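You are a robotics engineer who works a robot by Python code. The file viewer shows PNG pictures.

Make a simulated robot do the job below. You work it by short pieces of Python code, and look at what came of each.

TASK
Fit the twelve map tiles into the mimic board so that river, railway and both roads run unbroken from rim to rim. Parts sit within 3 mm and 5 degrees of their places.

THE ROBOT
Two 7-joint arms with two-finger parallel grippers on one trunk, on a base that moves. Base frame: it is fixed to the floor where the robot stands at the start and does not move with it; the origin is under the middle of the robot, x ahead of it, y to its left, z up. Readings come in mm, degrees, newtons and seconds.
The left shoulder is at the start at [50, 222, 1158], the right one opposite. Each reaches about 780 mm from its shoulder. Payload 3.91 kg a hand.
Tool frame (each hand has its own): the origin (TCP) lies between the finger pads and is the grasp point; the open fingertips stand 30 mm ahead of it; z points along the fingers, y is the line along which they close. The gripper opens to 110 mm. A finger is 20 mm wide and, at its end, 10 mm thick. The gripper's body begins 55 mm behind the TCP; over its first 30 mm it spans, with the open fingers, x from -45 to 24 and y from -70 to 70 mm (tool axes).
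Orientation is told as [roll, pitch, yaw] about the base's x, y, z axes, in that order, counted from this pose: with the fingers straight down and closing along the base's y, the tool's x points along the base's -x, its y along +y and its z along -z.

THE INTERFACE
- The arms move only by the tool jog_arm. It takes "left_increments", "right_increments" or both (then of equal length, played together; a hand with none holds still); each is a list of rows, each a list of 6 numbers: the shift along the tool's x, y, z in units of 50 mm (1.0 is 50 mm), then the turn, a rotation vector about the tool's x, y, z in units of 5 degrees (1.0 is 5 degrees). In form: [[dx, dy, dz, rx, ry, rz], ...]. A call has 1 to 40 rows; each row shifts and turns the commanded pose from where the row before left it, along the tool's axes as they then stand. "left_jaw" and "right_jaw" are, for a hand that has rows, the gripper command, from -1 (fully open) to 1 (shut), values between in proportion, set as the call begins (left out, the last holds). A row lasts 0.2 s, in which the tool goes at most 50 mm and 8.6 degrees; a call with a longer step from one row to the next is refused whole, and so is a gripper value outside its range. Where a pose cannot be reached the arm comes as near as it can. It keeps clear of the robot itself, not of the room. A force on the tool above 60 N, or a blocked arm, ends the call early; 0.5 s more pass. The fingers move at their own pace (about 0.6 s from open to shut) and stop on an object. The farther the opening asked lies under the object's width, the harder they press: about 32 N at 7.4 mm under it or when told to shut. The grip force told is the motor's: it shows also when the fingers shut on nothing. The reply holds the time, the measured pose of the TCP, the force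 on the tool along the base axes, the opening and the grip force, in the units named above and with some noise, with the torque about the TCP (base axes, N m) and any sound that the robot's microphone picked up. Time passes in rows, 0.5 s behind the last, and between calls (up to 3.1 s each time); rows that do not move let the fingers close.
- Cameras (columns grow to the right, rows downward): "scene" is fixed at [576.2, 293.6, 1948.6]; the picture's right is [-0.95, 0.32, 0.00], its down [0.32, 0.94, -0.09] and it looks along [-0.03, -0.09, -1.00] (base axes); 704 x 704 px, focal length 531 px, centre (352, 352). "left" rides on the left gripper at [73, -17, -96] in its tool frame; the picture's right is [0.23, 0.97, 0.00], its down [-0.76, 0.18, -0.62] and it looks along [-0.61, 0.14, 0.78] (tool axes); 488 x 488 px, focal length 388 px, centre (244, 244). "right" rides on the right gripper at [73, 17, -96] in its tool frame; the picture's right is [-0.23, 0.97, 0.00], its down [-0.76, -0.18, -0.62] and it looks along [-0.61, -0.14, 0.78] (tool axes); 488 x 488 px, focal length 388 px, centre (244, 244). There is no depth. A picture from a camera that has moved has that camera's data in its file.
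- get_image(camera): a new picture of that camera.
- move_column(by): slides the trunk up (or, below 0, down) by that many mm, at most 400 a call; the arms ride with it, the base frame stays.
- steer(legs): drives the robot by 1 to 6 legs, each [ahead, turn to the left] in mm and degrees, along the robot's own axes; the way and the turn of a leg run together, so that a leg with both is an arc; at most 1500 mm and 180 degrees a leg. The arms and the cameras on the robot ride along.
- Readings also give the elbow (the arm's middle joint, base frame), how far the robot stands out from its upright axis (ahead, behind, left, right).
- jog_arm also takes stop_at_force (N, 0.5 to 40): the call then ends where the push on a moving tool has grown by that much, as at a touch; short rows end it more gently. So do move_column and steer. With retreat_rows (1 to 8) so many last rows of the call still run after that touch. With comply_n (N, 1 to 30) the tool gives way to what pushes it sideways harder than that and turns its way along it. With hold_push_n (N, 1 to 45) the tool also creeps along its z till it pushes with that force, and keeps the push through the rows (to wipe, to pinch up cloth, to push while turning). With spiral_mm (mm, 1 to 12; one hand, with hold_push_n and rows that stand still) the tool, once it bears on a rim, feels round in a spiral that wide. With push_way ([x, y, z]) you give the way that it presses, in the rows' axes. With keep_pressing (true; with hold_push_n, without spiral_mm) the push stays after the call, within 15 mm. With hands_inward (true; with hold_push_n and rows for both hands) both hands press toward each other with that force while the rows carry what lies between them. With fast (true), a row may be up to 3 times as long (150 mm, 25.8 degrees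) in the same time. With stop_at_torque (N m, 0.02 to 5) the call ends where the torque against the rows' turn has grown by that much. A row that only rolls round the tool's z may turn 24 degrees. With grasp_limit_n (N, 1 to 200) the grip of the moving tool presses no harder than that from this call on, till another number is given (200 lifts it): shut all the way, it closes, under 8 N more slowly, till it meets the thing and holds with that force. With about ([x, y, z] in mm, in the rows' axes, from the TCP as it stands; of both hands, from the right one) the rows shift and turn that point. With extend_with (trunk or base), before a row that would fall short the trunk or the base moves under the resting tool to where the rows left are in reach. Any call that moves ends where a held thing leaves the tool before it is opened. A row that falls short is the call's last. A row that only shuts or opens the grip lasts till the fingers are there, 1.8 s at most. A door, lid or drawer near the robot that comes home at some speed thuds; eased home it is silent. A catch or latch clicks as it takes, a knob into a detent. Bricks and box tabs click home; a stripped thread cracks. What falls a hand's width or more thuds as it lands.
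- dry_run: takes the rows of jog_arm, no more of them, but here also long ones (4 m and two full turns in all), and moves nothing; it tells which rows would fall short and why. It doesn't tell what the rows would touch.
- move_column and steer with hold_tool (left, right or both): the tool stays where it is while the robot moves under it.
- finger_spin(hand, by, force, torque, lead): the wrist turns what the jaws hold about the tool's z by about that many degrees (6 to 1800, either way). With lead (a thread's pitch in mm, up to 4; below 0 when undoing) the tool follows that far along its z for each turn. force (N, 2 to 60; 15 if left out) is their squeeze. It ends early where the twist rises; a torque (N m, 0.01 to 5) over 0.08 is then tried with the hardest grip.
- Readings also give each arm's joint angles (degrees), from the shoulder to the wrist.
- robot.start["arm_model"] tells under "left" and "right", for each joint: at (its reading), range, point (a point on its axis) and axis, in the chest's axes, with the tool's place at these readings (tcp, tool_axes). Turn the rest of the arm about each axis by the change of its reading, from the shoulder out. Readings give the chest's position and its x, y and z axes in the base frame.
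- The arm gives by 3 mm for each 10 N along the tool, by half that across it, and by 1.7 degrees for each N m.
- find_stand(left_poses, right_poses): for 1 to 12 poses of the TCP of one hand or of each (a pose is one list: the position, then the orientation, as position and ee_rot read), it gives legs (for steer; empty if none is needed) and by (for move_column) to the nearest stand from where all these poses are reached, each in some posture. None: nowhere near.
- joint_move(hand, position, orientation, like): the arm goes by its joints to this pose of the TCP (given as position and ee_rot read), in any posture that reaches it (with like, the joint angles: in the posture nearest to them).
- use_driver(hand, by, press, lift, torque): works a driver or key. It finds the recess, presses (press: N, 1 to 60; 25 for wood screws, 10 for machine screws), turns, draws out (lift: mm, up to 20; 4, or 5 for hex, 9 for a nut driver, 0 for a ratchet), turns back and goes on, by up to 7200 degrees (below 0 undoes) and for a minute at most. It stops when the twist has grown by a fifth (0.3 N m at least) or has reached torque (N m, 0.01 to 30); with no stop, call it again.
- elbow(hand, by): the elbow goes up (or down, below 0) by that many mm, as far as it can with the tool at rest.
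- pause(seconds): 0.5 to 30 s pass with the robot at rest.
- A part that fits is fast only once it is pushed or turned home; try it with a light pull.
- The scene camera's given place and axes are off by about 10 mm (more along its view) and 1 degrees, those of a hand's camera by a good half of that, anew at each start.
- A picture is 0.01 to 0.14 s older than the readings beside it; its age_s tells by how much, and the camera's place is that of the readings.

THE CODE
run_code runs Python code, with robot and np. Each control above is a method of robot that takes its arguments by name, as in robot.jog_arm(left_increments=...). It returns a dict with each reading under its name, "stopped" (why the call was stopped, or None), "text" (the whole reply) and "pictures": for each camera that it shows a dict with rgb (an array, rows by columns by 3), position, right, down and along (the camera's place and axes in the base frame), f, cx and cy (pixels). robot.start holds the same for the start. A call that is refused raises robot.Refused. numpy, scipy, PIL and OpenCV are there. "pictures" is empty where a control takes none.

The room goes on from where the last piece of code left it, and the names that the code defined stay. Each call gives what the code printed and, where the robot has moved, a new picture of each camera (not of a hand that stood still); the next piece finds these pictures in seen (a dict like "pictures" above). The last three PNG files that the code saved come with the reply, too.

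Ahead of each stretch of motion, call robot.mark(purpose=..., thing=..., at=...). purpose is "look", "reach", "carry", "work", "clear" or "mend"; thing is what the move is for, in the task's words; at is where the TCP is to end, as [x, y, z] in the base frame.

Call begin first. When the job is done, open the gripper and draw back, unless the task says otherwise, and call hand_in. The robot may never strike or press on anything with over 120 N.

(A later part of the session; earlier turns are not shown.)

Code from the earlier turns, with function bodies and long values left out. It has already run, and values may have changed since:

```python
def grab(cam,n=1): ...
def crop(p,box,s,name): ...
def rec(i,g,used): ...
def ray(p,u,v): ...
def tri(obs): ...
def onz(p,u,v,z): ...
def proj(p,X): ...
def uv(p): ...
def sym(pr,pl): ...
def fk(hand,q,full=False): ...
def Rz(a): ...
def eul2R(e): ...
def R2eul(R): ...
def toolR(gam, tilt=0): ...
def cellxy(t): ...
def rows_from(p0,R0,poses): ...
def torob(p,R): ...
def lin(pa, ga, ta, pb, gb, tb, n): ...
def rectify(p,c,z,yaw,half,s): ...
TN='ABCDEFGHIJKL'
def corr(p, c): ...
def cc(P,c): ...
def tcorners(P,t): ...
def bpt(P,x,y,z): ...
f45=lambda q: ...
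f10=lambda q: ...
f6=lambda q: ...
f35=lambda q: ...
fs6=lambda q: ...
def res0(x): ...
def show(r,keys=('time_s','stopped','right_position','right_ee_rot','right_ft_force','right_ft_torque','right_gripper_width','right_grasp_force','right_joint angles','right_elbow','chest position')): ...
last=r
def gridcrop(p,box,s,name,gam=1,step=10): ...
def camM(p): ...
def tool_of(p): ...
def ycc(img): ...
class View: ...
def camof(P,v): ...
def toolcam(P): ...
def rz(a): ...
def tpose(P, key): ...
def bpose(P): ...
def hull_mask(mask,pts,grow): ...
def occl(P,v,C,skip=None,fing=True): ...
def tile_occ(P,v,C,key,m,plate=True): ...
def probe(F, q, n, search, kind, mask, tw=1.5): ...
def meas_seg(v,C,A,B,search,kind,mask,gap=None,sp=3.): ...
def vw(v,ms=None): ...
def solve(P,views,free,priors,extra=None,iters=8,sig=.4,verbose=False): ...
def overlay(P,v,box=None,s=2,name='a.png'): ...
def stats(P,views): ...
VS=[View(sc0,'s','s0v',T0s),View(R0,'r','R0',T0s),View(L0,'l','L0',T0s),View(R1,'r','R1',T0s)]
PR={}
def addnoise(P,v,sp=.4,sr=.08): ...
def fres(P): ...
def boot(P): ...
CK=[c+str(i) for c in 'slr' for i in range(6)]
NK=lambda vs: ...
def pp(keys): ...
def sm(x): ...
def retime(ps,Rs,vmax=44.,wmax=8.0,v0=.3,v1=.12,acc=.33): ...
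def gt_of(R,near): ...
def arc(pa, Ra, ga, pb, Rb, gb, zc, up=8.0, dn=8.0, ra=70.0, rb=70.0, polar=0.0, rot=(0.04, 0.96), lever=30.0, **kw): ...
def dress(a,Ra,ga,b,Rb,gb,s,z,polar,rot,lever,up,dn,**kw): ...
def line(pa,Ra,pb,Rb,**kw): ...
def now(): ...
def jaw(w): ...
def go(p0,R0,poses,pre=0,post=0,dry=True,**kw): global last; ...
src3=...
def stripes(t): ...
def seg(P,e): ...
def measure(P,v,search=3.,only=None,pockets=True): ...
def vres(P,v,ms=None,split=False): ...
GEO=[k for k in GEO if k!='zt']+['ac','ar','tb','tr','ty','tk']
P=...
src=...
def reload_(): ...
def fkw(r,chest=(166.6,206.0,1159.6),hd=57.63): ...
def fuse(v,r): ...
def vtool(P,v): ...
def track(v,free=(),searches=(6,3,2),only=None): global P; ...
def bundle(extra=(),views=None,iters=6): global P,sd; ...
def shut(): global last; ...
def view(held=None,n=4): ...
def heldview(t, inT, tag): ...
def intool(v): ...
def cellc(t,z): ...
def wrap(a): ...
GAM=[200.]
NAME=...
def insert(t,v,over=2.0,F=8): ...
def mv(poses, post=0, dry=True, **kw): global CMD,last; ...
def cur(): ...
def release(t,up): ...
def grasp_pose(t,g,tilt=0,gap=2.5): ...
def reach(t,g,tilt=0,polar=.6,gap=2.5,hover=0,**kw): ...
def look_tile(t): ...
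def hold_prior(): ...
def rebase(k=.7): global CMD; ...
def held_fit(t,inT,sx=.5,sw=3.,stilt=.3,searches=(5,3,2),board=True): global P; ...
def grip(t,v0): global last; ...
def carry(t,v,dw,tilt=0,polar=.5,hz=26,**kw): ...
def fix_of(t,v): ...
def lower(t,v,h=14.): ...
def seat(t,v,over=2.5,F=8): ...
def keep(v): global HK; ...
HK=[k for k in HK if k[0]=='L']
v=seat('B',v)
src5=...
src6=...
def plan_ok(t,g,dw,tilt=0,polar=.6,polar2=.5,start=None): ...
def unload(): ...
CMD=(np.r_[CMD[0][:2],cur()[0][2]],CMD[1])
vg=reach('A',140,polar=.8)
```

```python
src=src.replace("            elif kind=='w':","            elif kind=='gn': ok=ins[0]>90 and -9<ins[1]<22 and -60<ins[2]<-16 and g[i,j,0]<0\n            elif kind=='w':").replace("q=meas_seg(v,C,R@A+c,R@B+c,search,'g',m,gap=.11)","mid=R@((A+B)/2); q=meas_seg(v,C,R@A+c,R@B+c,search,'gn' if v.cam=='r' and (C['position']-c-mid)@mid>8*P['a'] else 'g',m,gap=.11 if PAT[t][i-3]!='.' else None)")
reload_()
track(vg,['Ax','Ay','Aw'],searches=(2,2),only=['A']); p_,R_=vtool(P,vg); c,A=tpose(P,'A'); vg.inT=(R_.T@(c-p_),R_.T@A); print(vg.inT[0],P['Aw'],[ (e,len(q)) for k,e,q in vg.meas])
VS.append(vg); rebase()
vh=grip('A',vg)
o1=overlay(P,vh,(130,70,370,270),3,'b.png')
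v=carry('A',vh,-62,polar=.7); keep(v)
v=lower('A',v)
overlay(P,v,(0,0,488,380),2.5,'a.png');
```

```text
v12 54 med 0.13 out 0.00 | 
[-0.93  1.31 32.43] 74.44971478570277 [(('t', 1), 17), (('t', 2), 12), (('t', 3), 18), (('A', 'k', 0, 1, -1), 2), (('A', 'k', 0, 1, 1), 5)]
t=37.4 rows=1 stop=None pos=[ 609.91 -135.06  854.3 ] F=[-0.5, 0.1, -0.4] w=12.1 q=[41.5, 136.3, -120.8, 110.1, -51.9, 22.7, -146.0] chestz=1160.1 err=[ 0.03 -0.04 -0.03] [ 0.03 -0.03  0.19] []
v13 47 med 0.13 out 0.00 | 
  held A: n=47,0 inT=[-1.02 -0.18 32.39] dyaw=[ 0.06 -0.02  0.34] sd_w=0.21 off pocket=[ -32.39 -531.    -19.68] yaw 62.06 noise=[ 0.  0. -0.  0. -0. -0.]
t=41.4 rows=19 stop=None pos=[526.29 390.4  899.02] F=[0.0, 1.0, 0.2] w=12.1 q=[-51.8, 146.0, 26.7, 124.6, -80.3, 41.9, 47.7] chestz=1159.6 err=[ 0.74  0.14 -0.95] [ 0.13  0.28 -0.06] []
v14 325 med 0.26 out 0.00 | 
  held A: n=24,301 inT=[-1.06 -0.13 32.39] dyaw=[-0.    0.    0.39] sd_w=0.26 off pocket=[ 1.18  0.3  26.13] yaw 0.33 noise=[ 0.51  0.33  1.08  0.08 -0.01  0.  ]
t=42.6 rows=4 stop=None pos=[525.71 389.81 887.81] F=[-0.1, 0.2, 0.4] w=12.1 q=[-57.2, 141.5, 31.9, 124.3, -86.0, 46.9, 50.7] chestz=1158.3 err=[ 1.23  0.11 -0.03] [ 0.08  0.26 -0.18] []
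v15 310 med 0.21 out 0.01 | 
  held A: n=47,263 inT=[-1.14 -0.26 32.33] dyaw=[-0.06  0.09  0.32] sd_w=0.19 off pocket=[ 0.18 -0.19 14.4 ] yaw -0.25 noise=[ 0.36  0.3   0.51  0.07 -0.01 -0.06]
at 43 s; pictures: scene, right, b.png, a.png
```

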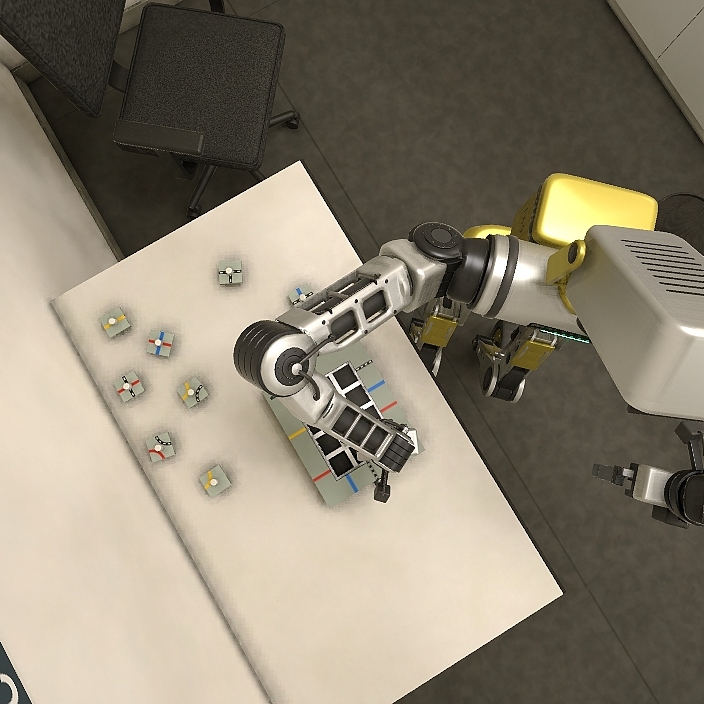

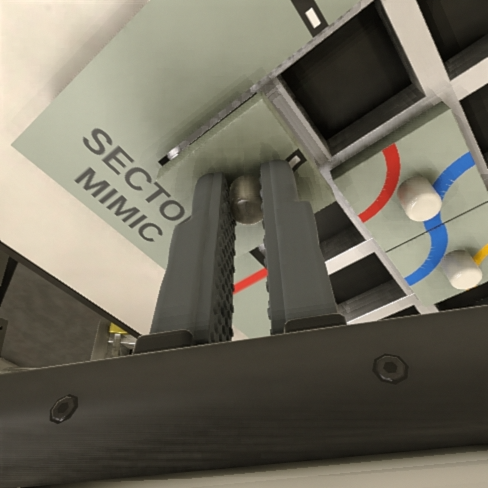

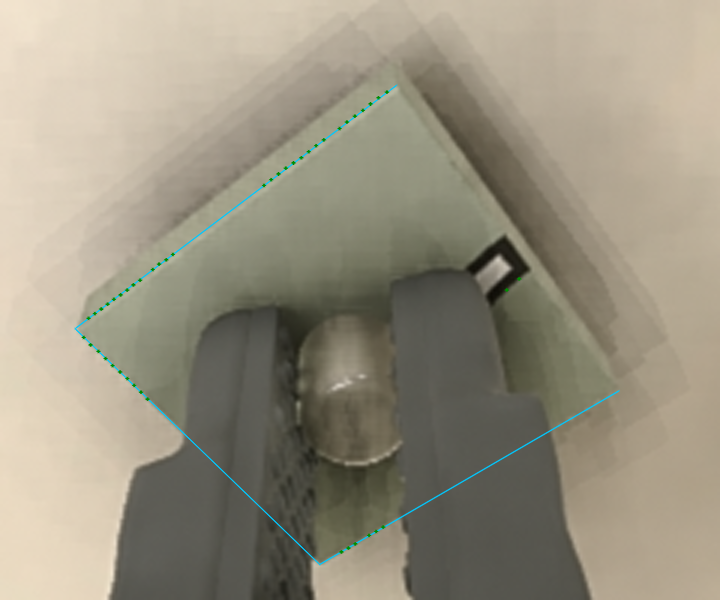

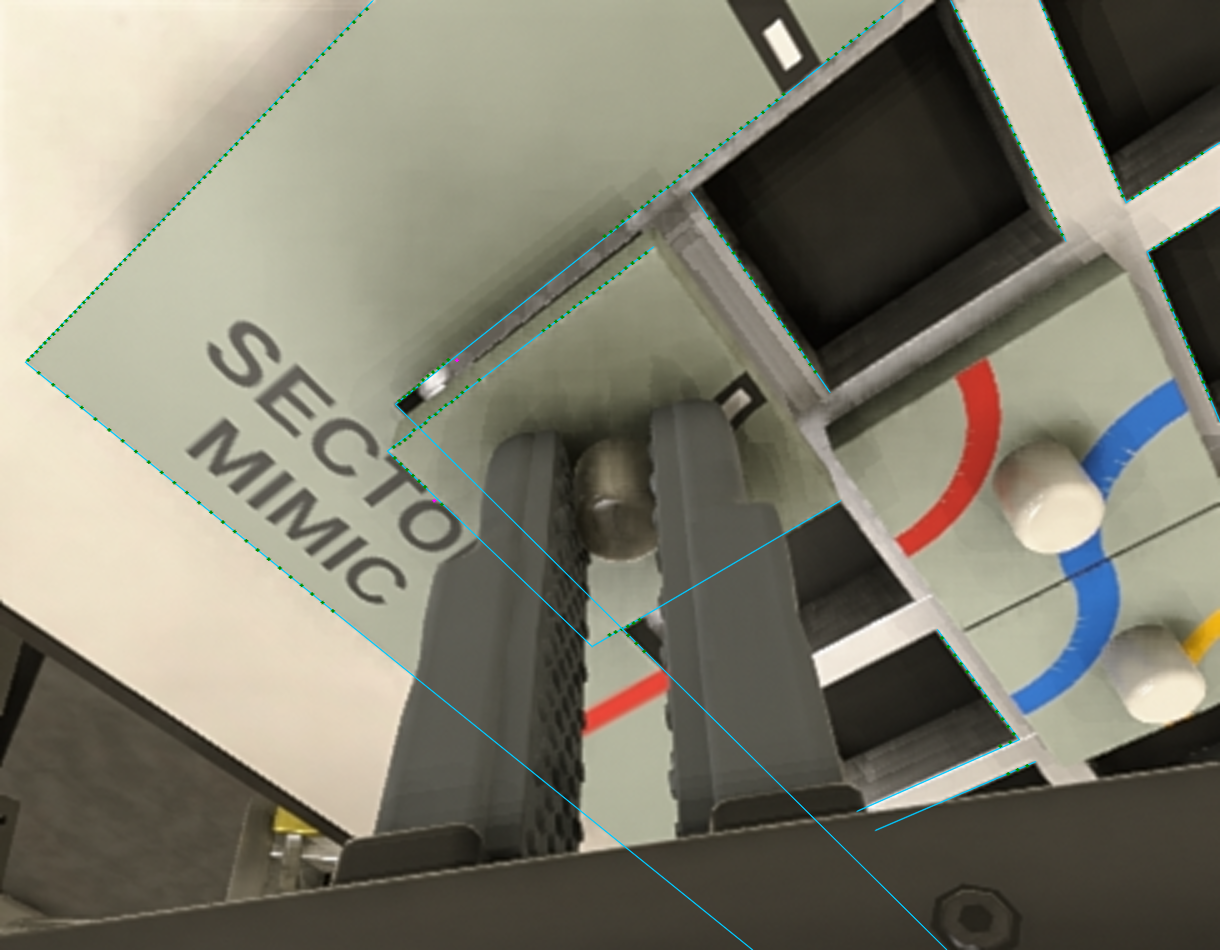

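```python
def seated(t,v):
    d=tpose(P,v.key)[0]-cellc(t,P['zb']); return abs(d[2])<1.3 and np.linalg.norm(d[:2])<1.5
keep(v); v=seat('A',v); overlay(P,v,(0,0,488,380),2,'b.png'); assert seated('A',v); keep(v)
bundle(HK); pp(GEO[:12]); pp(CK[12:]); hold_prior()
ok=plan_ok('E',60,152,polar=.5); print(ok); assert 'every row' in ok[2]
release('A',unload()); rebase(.5)
vg=reach('E',60,polar=.5)
overlay(P,vg,(100,40,400,320),2.5,'a.png');
```

```text
t=44.8 rows=8 stop=stopped in row 8 (right hand): the force on the tool changed by as much as was asked; the commanded pose now lies on the row's line, as far along as the tool got pos=[525.6  389.96 873.78] F=[-0.4, 1.1, 1.5] w=12.1 q=[-59.5, 142.6, 31.2, 123.4, -88.4, 45.1, 51.8] chestz=1158.3 err=[1.35 0.11 2.84] [0.04 0.2  0.1 ] []
v16 256 med 0.15 out 0.00 | 
  held A: n=49,207 inT=[-1.23  0.05 32.38] dyaw=[ 0.01 -0.02 -0.07] sd_w=0.20 off pocket=[0.01 0.02 0.28] yaw -0.11 noise=[-0.08  0.45  0.46  0.15 -0.01 -0.06]
v11 512 med 0.08 out 0.00 | v12 54 med 0.12 out 0.00 | v14 301 med 0.13 out 0.00 | v15 263 med 0.09 out 0.00 | v16 207 med 0.09 out 0.01 | 
h1=24.01±0.40, h2=36.75±0.41, a=24.38±0.04, bx=590.48±0.13, by=327.34±0.14, byaw=12.80±0.04, pit=49.94±0.04, zg=832.45±0.39, zb=841.52±0.39, ox=115.21±0.11, oy=140.12±0.12, rm=0.20±0.03
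r0=-1.67±0.15, r1=-2.13±0.27, r2=0.55±0.33, r3=-0.68±0.04, r4=0.11±0.04, r5=-0.18±0.04
(13, 24, 'every row is in reach')
t=45.3 rows=1 stop=None pos=[525.15 389.99 874.95] F=[0.0, -0.5, 0.1] w=36.1 q=[-59.5, 142.5, 31.1, 123.6, -88.5, 45.1, 52.0] chestz=1158.3 err=[0.89 0.14 1.62] [0.02 0.17 0.14] []
t=48.5 rows=13 stop=None pos=[667.3  116.38 856.18] F=[-0.2, -0.2, -0.2] w=36.1 q=[8.7, 119.5, -62.5, 124.5, -88.9, 32.2, 11.8] chestz=1158.2 err=[0.56 1.48 1.66] [-0.07  0.08  0.24] []
v17 81 med 0.25 out 0.00 | 
tile in tool [-1.38  0.53 33.95] yaw -137.88
at 48 s; pictures: scene, right, b.png, a.png
```

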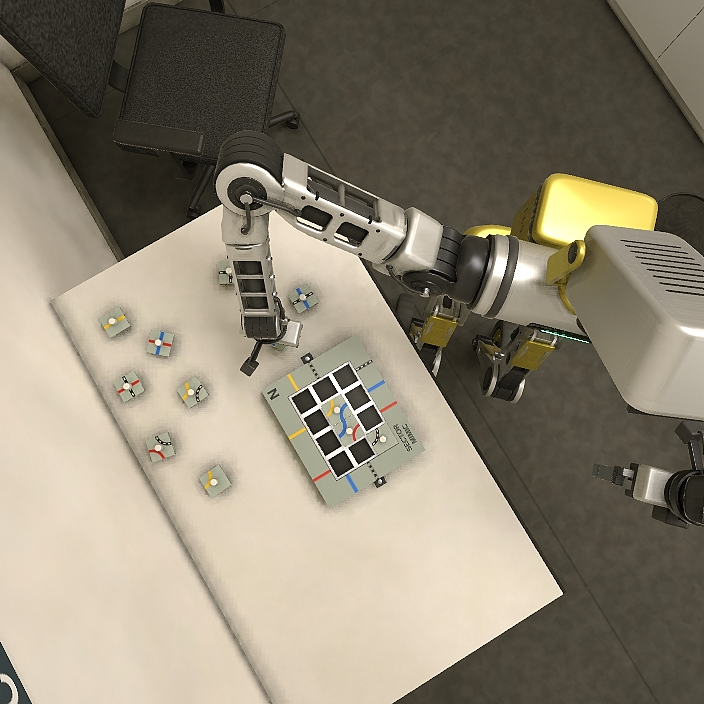

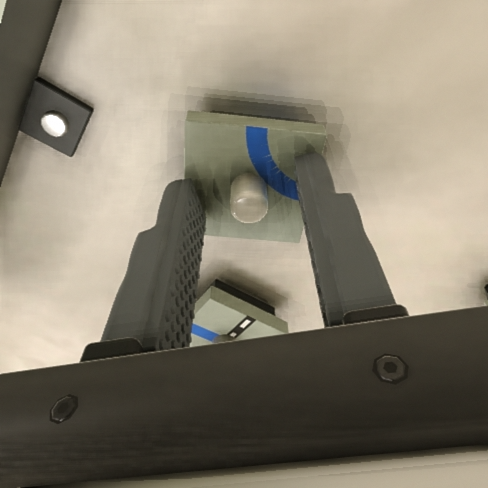

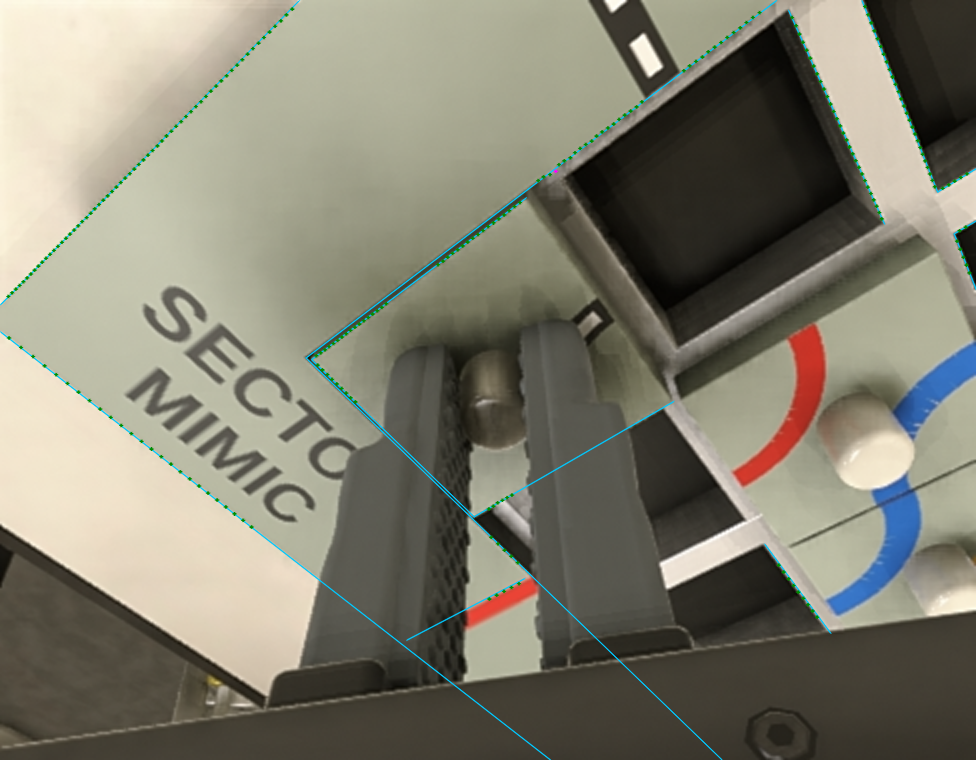

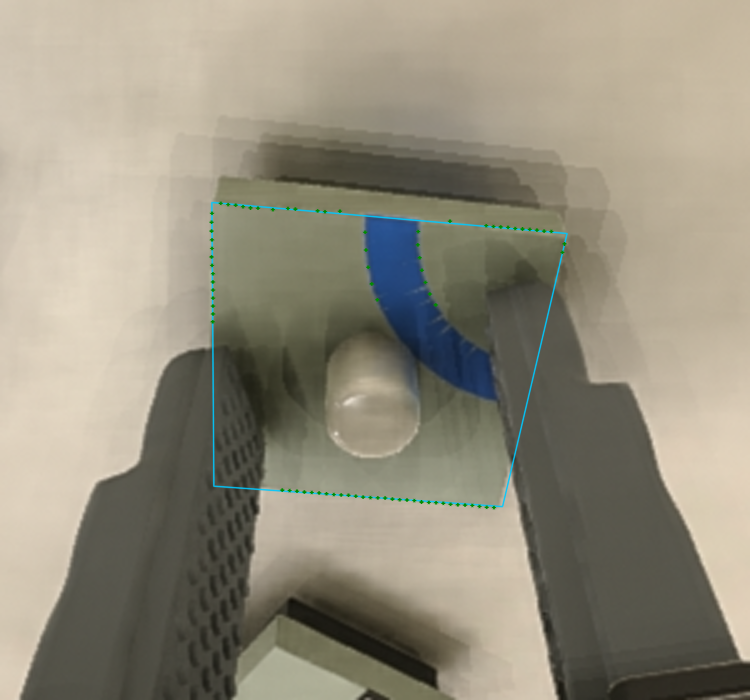

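```python
src6=src6.replace("cur()[0][2]-max(last['right_ft_force'][2],0)*.3","cur()[0][2]"); exec(src6)
def unload(): return float(np.clip(last['right_ft_force'][2]*.3,0,4)) if last['right_ft_force'][2]>3 else 0.
def fetch(t,vg,dw,tilt=0,polar=.5):
    global v,vh
    VS.append(vg); rebase()
    vh=grip(t,vg); overlay(P,vh,(130,70,370,270),2.5,'b.png')
    v=carry(t,vh,dw,tilt=tilt,polar=polar); keep(v)
    d=tpose(P,v.key)[0]-cellc(t,P['zb']); assert np.linalg.norm(d[:2])<5 and abs(wrap(P[v.key+'w']-P['byaw']))<3
    v=lower(t,v); overlay(P,v,(0,0,488,380),2.2,'a.png')
fetch('E',vg,152,polar=.4)
```

```text
t=49.0 rows=1 stop=None pos=[667.39 115.82 856.11] F=[0.2, 0.4, 0.3] w=12.0 q=[8.6, 119.5, -62.5, 124.5, -88.9, 32.2, 12.3] chestz=1158.2 err=[ 0.25 -0.12  0.43] [-0.08  0.03 -0.47] []
v18 70 med 0.32 out 0.03 | 
  held E: n=70,0 inT=[-1.51  0.19 33.86] dyaw=[-0.08  0.02  0.18] sd_w=0.22 off pocket=[ -22.74 -249.55  -19.26] yaw -151.09 noise=[-0.  0. -0.  0. -0. -0.]
t=54.1 rows=25 stop=None pos=[632.93 360.48 901.07] F=[-0.3, 0.8, 0.4] w=12.0 q=[34.7, 61.2, -36.3, 114.8, -110.8, 101.5, -113.0] chestz=1158.4 err=[ 0.56 -1.29 -0.3 ] [-0.14 -0.12 -0.38] []
v19 473 med 0.13 out 0.00 | 
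  held E: n=77,396 inT=[-1.2   0.03 33.7 ] dyaw=[ 0.19  0.07 -0.62] sd_w=0.19 off pocket=[-0.15 -1.68 25.59] yaw -0.97 noise=[-0.16  0.1  -0.26 -0.09 -0.02  0.03]
t=55.3 rows=4 stop=None pos=[632.89 363.08 887.36] F=[0.3, -0.4, 0.0] w=12.0 q=[33.7, 60.6, -37.3, 113.9, -112.3, 99.9, -114.2] chestz=1158.4 err=[ 0.73 -0.35 -2.42] [-0.19 -0.09 -0.63] []
v20 468 med 0.12 out 0.03 | 
  held E: n=78,390 inT=[-1.29  0.07 33.7 ] dyaw=[ 0.26 -0.16 -0.53] sd_w=0.18 off pocket=[ 0.08  0.54 12.64] yaw -0.09 noise=[-0.43 -0.36  0.5  -0.06 -0.05  0.1 ]
at 55 s; pictures: scene, right, b.png, a.png
```

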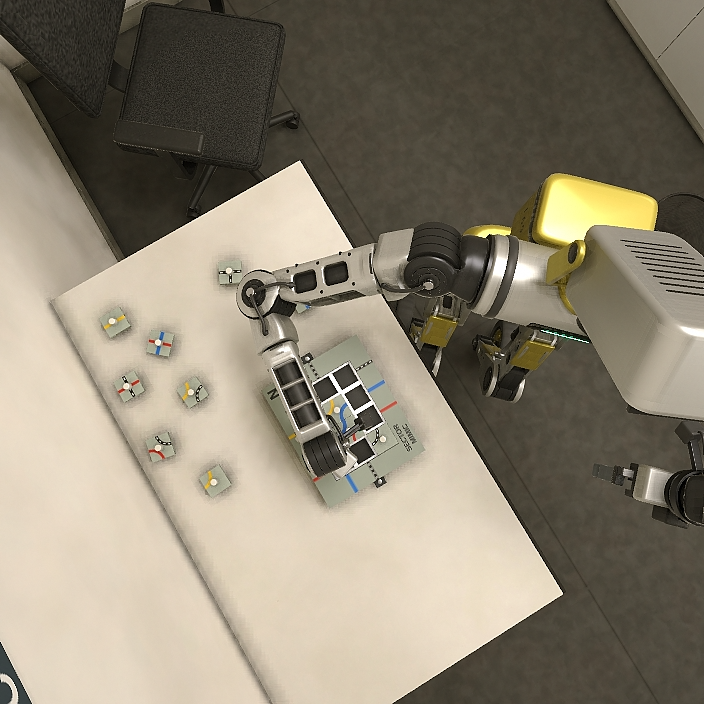

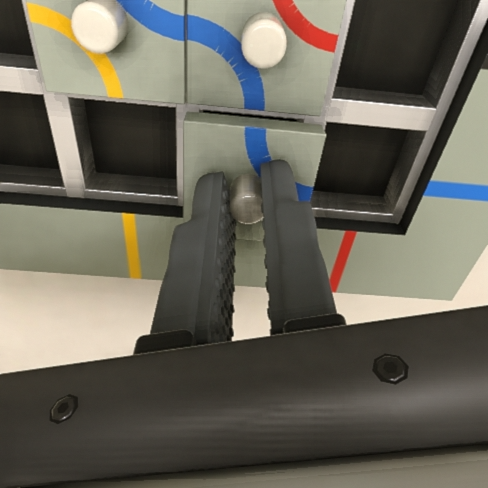

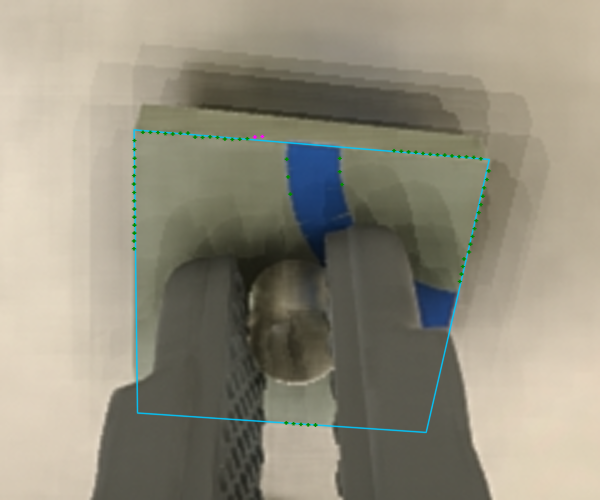

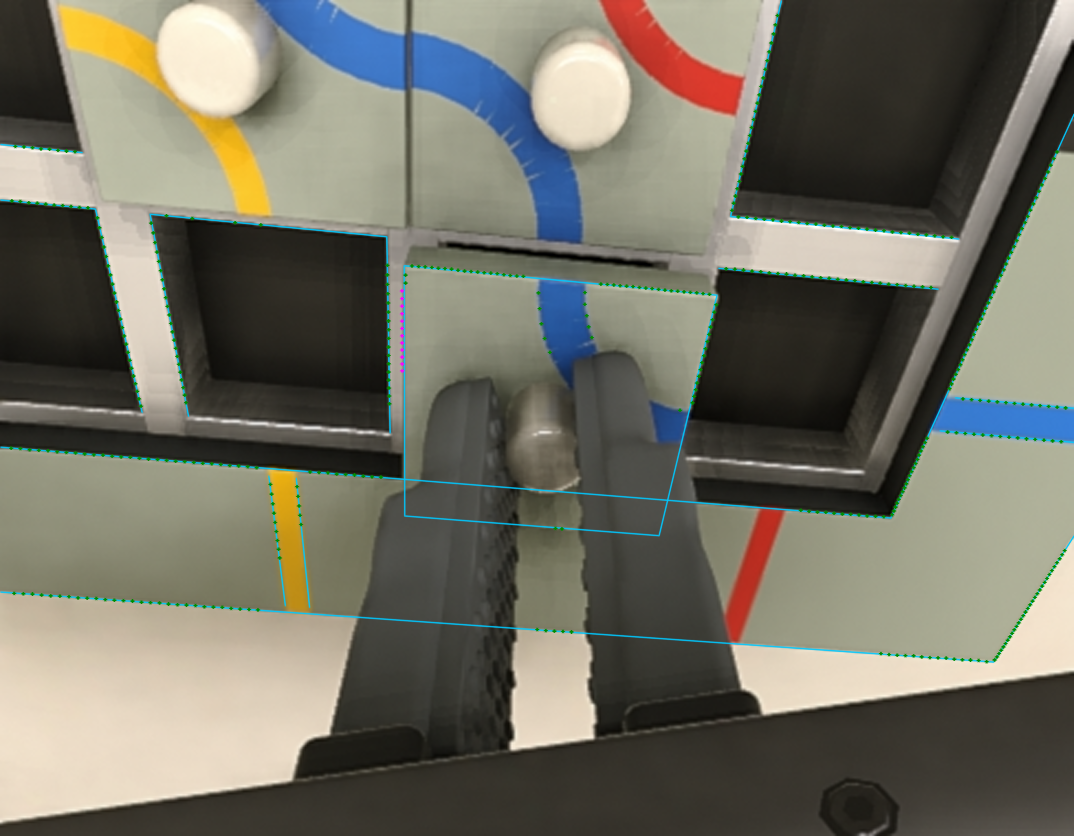

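```python
def put(t):
    global v
    keep(v); v=seat(t,v); overlay(P,v,(0,0,488,380),1.6,'b.png'); assert seated(t,v); keep(v)
def nxt(t,n,g,dw,tilt=0,polar=.6,polar2=.5,**kw):
    global vg
    ok=plan_ok(n,g,dw,tilt,polar,polar2); print(ok); assert 'every row' in ok[2]
    release(t,unload()); rebase(.5)
    vg=reach(n,g,tilt,polar=polar,**kw); overlay(P,vg,(100,40,400,320),2.2,'a.png')
put('E'); nxt('E','D',160,-89,polar=.7,polar2=.8,gap=2.2)
```

```text
t=57.1 rows=8 stop=None pos=[633.06 362.36 874.89] F=[0.6, -1.4, 3.8] w=12.0 q=[32.5, 60.4, -38.2, 113.2, -113.6, 97.9, -115.0] chestz=1158.5 err=[ 0.87 -0.52  0.25] [-0.1  -0.18 -0.22] []
v21 427 med 0.15 out 0.00 | 
  held E: n=81,346 inT=[-1.35 -0.05 33.78] dyaw=[ 0.11 -0.26 -0.8 ] sd_w=0.19 off pocket=[-0.23  0.37 -0.22] yaw 0.15 noise=[-1.02  0.15  0.19 -0.1  -0.03  0.11]
(13, 17, 'every row is in reach')
t=57.7 rows=1 stop=None pos=[632.93 362.39 874.73] F=[-1.0, -0.5, -0.7] w=35.8 q=[32.5, 60.5, -38.2, 113.3, -113.6, 97.9, -115.0] chestz=1158.4 err=[ 0.74 -0.49 -1.05] [-0.04 -0.14 -0.22] []
t=60.6 rows=13 stop=None pos=[592.62  52.25 853.37] F=[-0.5, -0.7, 1.3] w=35.8 q=[25.8, 126.3, -91.8, 136.5, -112.0, 26.4, -78.9] chestz=1159.4 err=[-0.51 -0.91 -0.85] [ 0.1   0.14 -0.32] []
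v22 53 med 0.19 out 0.00 | 
tile in tool [-0.97  0.35 32.04] yaw -78.21
at 61 s; pictures: scene, right, b.png, a.png
```

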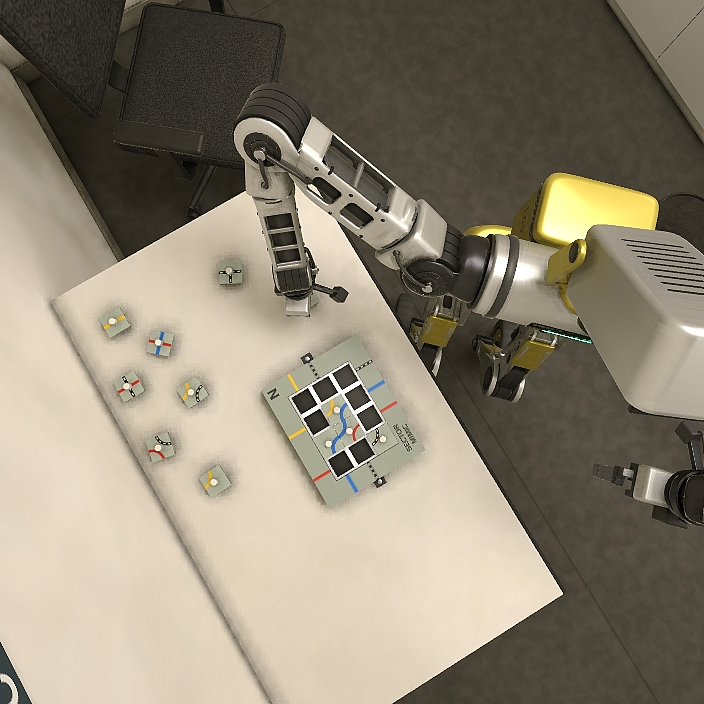

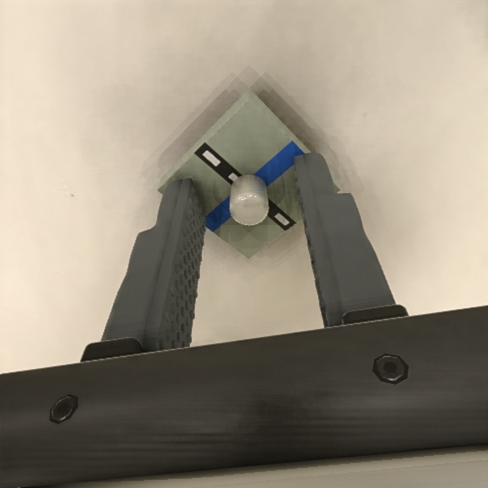

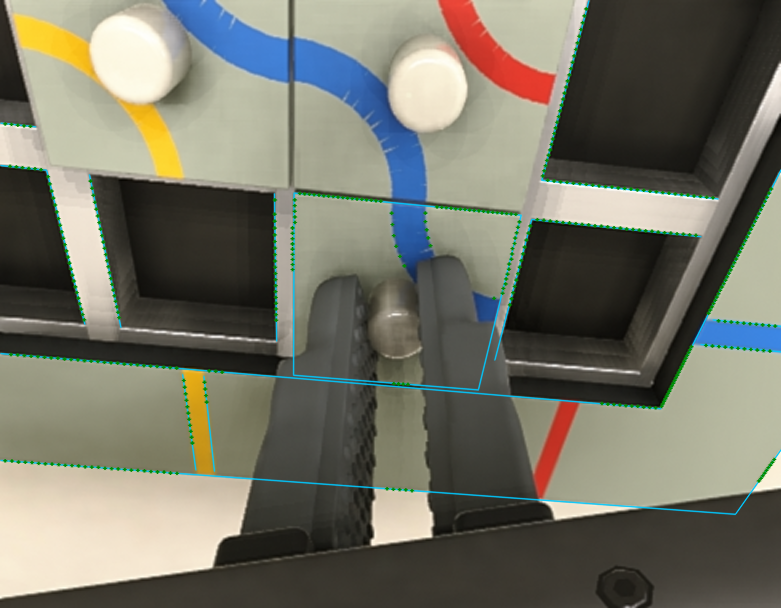

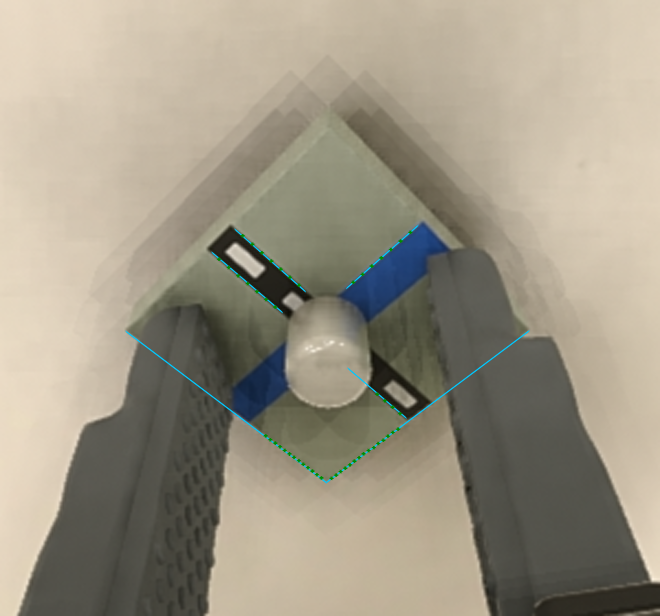

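```python
src3=src3.replace("        for st in stripes(t):\n            kind=","""        if v.cam=='r' and key[1:2]!='P' and search<=3:
            for i in range(4):
                A,B=seg(P,('u',i)); mid=R[:,:2]@((A+B)[:2]/2)
                if (C['position']-c-mid)@mid>4*P['a']:
                    q=meas_seg(v,C,R@A+c,R@B+c,min(search,2.),'gu',m)
                    if len(q)>2: out.append((key,('u',i),q))
        for st in stripes(t):
            kind=""")
src=src.replace("            elif kind=='w':","            elif kind=='gu': ok=ins[0]>80 and -12<ins[1]<22 and -60<ins[2]<-16 and (ou[1]<-10 or ou[0]<70 or ou[2]>-12)\n            elif kind=='w':")
reload_()
for w in [vg]+[x for x in VS if x.name in('v1','v2','v12','v17')]:
    measure(P,w,2,[t for t in TN if w.tiles[t]==t]); print(w.name,[(k,e,len(q),round(float(np.median(r_)),2)) for (k,e,q),r_ in zip(w.meas,vres(P,w,split=True)) if e[0]=='u'])
GEO.append('tp'); PR['tp']=(9,1); VS.append(vg); bundle(HK); VS.pop(); pp(['tp','a','h1','Dw','Dx','Dy']); hold_prior()
p_,R_=vtool(P,vg); c,A=tpose(P,'D'); vg.inT=(R_.T@(c-p_),R_.T@A); print(vg.inT[0])
fetch('D',vg,-89,polar=.8)
```

```text
v22 [('D', ('u', 1), 41, 0.29), ('D', ('u', 2), 25, 0.38)]
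v1 [('L', ('u', 0), 37, -0.4), ('L', ('u', 3), 28, -1.96)]
v2 [('L', ('u', 0), 44, -0.34), ('L', ('u', 3), 26, -0.28)]
v12 [('A', ('u', 0), 21, -0.19), ('A', ('u', 3), 43, -0.78)]
v17 [('D', ('u', 3), 27, -0.1), ('E', ('u', 2), 45, 0.03)]
v17 184 med 0.19 out 0.03 | v19 396 med 0.12 out 0.00 | v20 390 med 0.10 out 0.00 | v21 346 med 0.13 out 0.00 | v22 119 med 0.15 out 0.00 | 
tp=8.81±0.11, a=24.38±0.03, h1=23.92±0.39, Dw=-78.15±0.11, Dx=593.35±0.19, Dy=53.10±0.19
[-0.61  0.5  31.59]
t=61.2 rows=1 stop=None pos=[592.57  52.23 853.89] F=[0.1, -0.5, 2.4] w=12.0 q=[25.8, 126.4, -91.7, 136.6, -111.9, 26.5, -79.0] chestz=1159.3 err=[-0.21 -0.29  0.27] [-0.03  0.09 -0.17] []
v23 116 med 0.17 out 0.02 | 
  held D: n=116,0 inT=[-0.38  0.2  31.72] dyaw=[-0.27  0.3   0.01] sd_w=0.14 off pocket=[  -8.74 -243.77  -19.34] yaw -90.96 noise=[ 0. -0.  0. -0. -0. -0.]
t=64.8 rows=17 stop=None pos=[547.65 292.78 897.86] F=[0.2, 0.5, -0.3] w=12.0 q=[13.0, 67.6, -23.6, 138.8, -111.7, 100.4, -138.8] chestz=1156.2 err=[ 0.16  1.17 -1.38] [ 0.02 -0.28 -0.07] []
v24 589 med 0.15 out 0.00 | 
  held D: n=161,428 inT=[-0.33  0.2  31.69] dyaw=[-0.16  0.05  0.01] sd_w=0.11 off pocket=[ 0.76  1.28 25.19] yaw -0.13 noise=[ 0.16  0.19  0.53 -0.01 -0.01 -0.08]
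t=65.9 rows=4 stop=None pos=[547.   290.24 887.43] F=[-0.7, -0.5, 0.0] w=12.0 q=[10.9, 68.1, -24.4, 138.6, -113.7, 98.1, -139.2] chestz=1156.2 err=[-0.03  0.04 -0.61] [-0.09 -0.25 -0.26] []
v25 554 med 0.17 out 0.00 | 
  held D: n=164,390 inT=[-0.4   0.18 31.71] dyaw=[ 0.01 -0.02 -0.05] sd_w=0.11 off pocket=[-0.71 -0.72 14.15] yaw -0.20 noise=[-0.19  0.44 -0.05  0.02  0.04 -0.03]
at 66 s; pictures: scene, right, b.png, a.png
```

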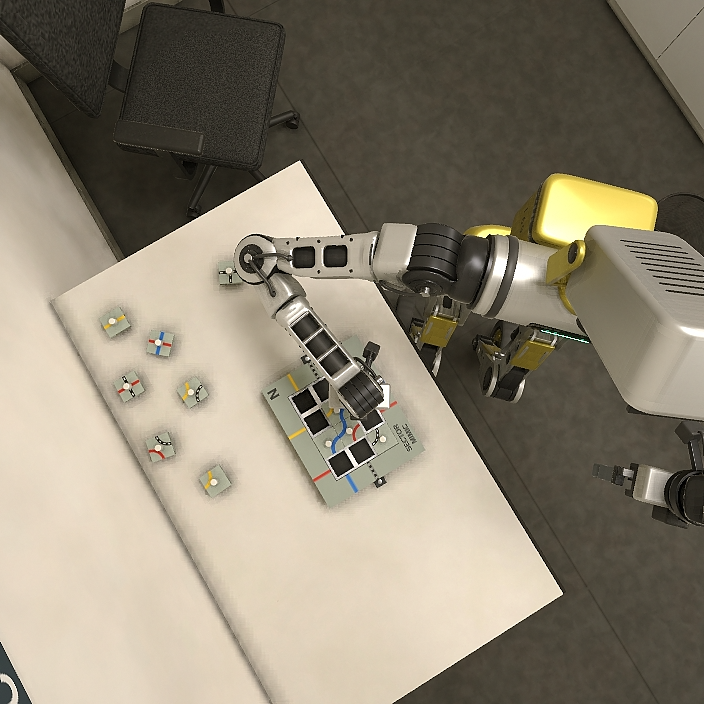

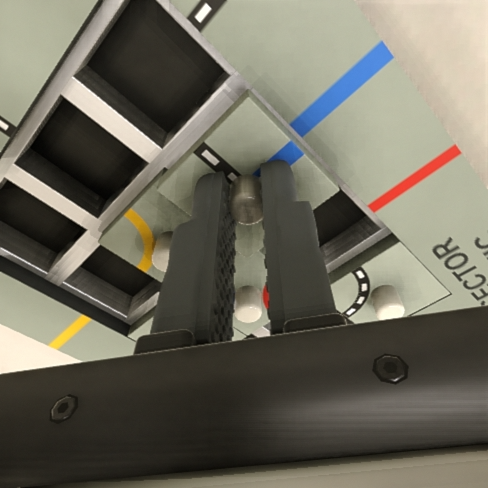

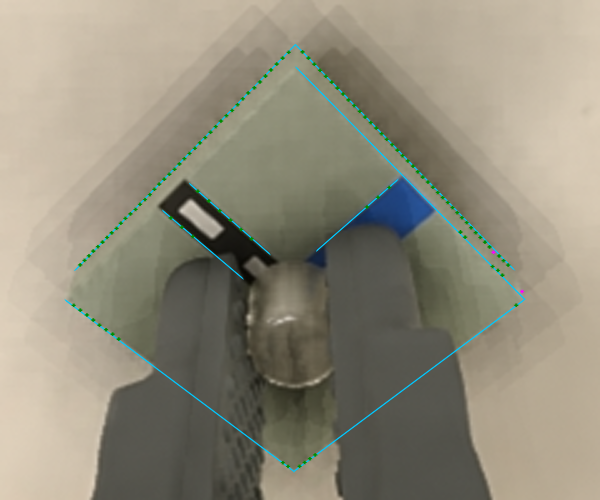

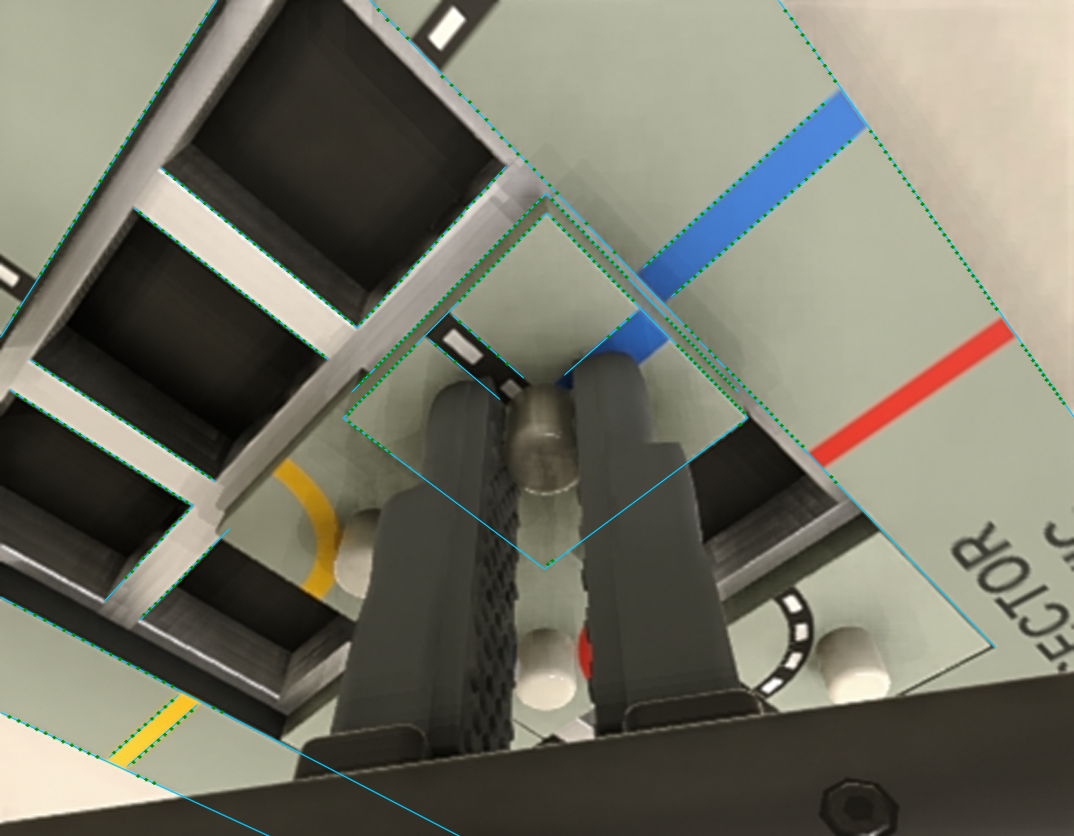

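```python
put('D'); nxt('D','C',130,26,polar=.6,polar2=.6,gap=2.4)
```

```text
t=67.7 rows=8 stop=None pos=[547.97 291.41 874.1 ] F=[-0.1, -1.0, 5.5] w=12.0 q=[9.8, 67.5, -26.0, 137.3, -116.2, 96.4, -140.5] chestz=1156.4 err=[0.41 0.36 2.7 ] [-0.02 -0.25 -0.02] []
v26 456 med 0.14 out 0.00 | 
  held D: n=95,361 inT=[-0.34  0.13 31.66] dyaw=[ 0.21  0.1  -0.05] sd_w=0.11 off pocket=[ 0.05 -0.36  0.49] yaw 0.29 noise=[-0.52 -0.13 -0.43 -0.05  0.04  0.02]
(21, 14, 'every row is in reach')
t=68.3 rows=1 stop=None pos=[548.14 291.3  873.63] F=[0.3, -1.6, 1.7] w=35.8 q=[9.7, 67.5, -26.0, 137.2, -116.2, 96.3, -140.5] chestz=1156.2 err=[0.58 0.25 0.58] [-0.06 -0.16 -0.02] []
t=73.1 rows=21 stop=None pos=[724.08 -50.01 855.21] F=[0.0, -0.8, 0.5] w=36.1 q=[27.0, 122.5, -93.9, 101.2, -52.1, 30.8, -116.8] chestz=1156.2 err=[-1.64 -0.2   0.89] [-0.27 -0.05 -0.14] []
v27 141 med 0.15 out 0.00 | 
tile in tool [-2.25 -0.14 32.34] yaw -12.85
at 73 s; pictures: scene, right, b.png, a.png
```

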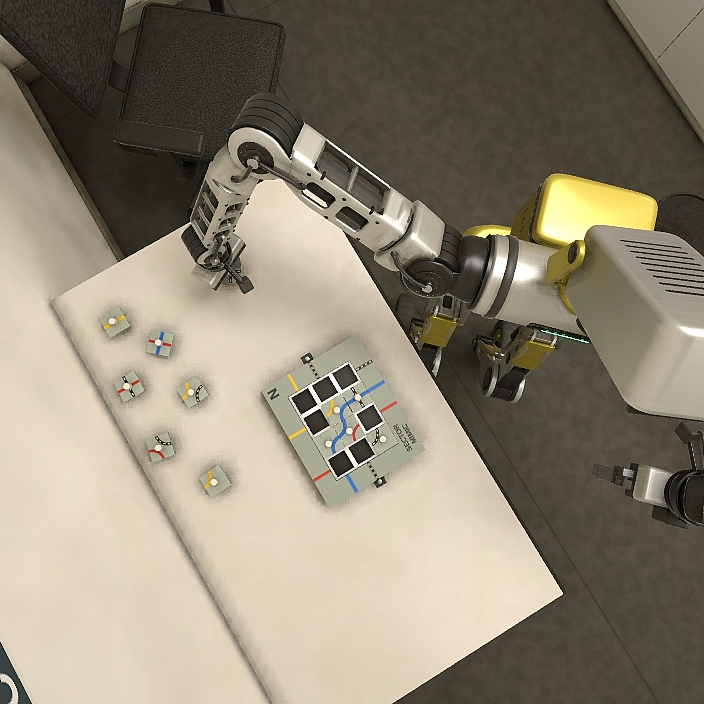

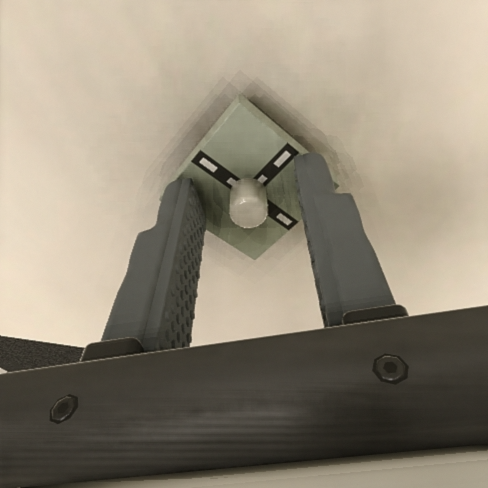

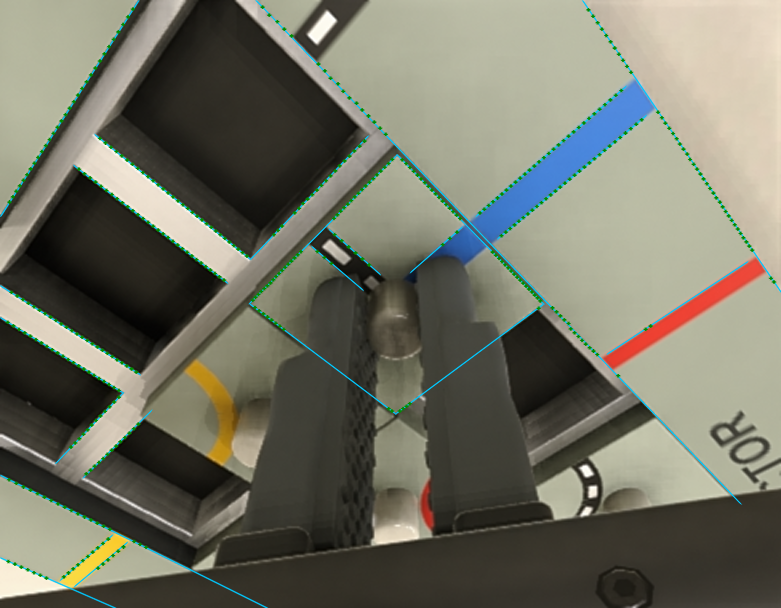

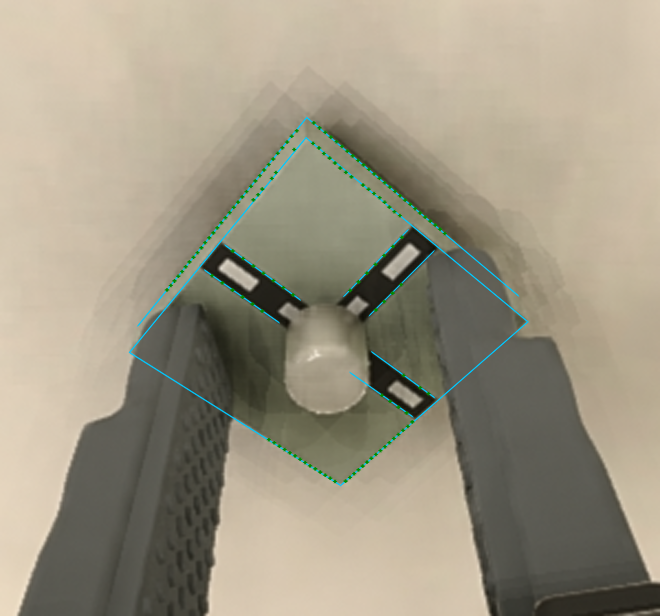

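```python
fetch('C',vg,26,polar=.6)
```

```text
t=73.7 rows=1 stop=None pos=[724.17 -50.11 855.  ] F=[-0.2, 0.6, 0.5] w=11.7 q=[27.0, 122.5, -93.9, 101.2, -52.1, 30.8, -116.8] chestz=1156.2 err=[-0.4  -0.16  0.06] [-0.13 -0.02 -0.07] []
v28 114 med 0.15 out 0.01 | 
  held C: n=114,0 inT=[-2.04  0.   32.29] dyaw=[0.19 0.08 0.07] sd_w=0.15 off pocket=[  97.52 -324.72  -18.8 ] yaw -25.58 noise=[ 0. -0. -0. -0. -0. -0.]
t=76.8 rows=14 stop=None pos=[557.67 245.04 900.46] F=[0.7, 0.9, -0.3] w=11.7 q=[-24.4, 129.4, -11.7, 143.4, -98.8, 37.6, -35.4] chestz=1158.9 err=[1.13 0.84 0.66] [0.08 0.04 0.02] []
v29 391 med 0.15 out 0.01 | 
  held C: n=159,232 inT=[-1.85  0.06 32.08] dyaw=[-0.08  0.12 -0.01] sd_w=0.12 off pocket=[ 0.71  1.38 26.63] yaw 0.04 noise=[-0.46  0.37 -0.22 -0.02  0.03  0.03]
t=77.8 rows=4 stop=None pos=[556.19 243.34 886.5 ] F=[-0.2, 0.2, -0.3] w=11.7 q=[-28.1, 127.5, -10.8, 142.8, -103.8, 38.0, -32.2] chestz=1158.9 err=[ 0.04  0.64 -0.67] [0.08 0.11 0.05] []
v30 396 med 0.16 out 0.03 | 
  held C: n=161,235 inT=[-1.98 -0.02 32.07] dyaw=[-0.24 -0.22 -0.2 ] sd_w=0.12 off pocket=[-0.13 -0.74 13.54] yaw -0.22 noise=[ 0.59 -0.04  0.63 -0.05 -0.02 -0.03]
at 78 s; pictures: scene, right, b.png, a.png
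```

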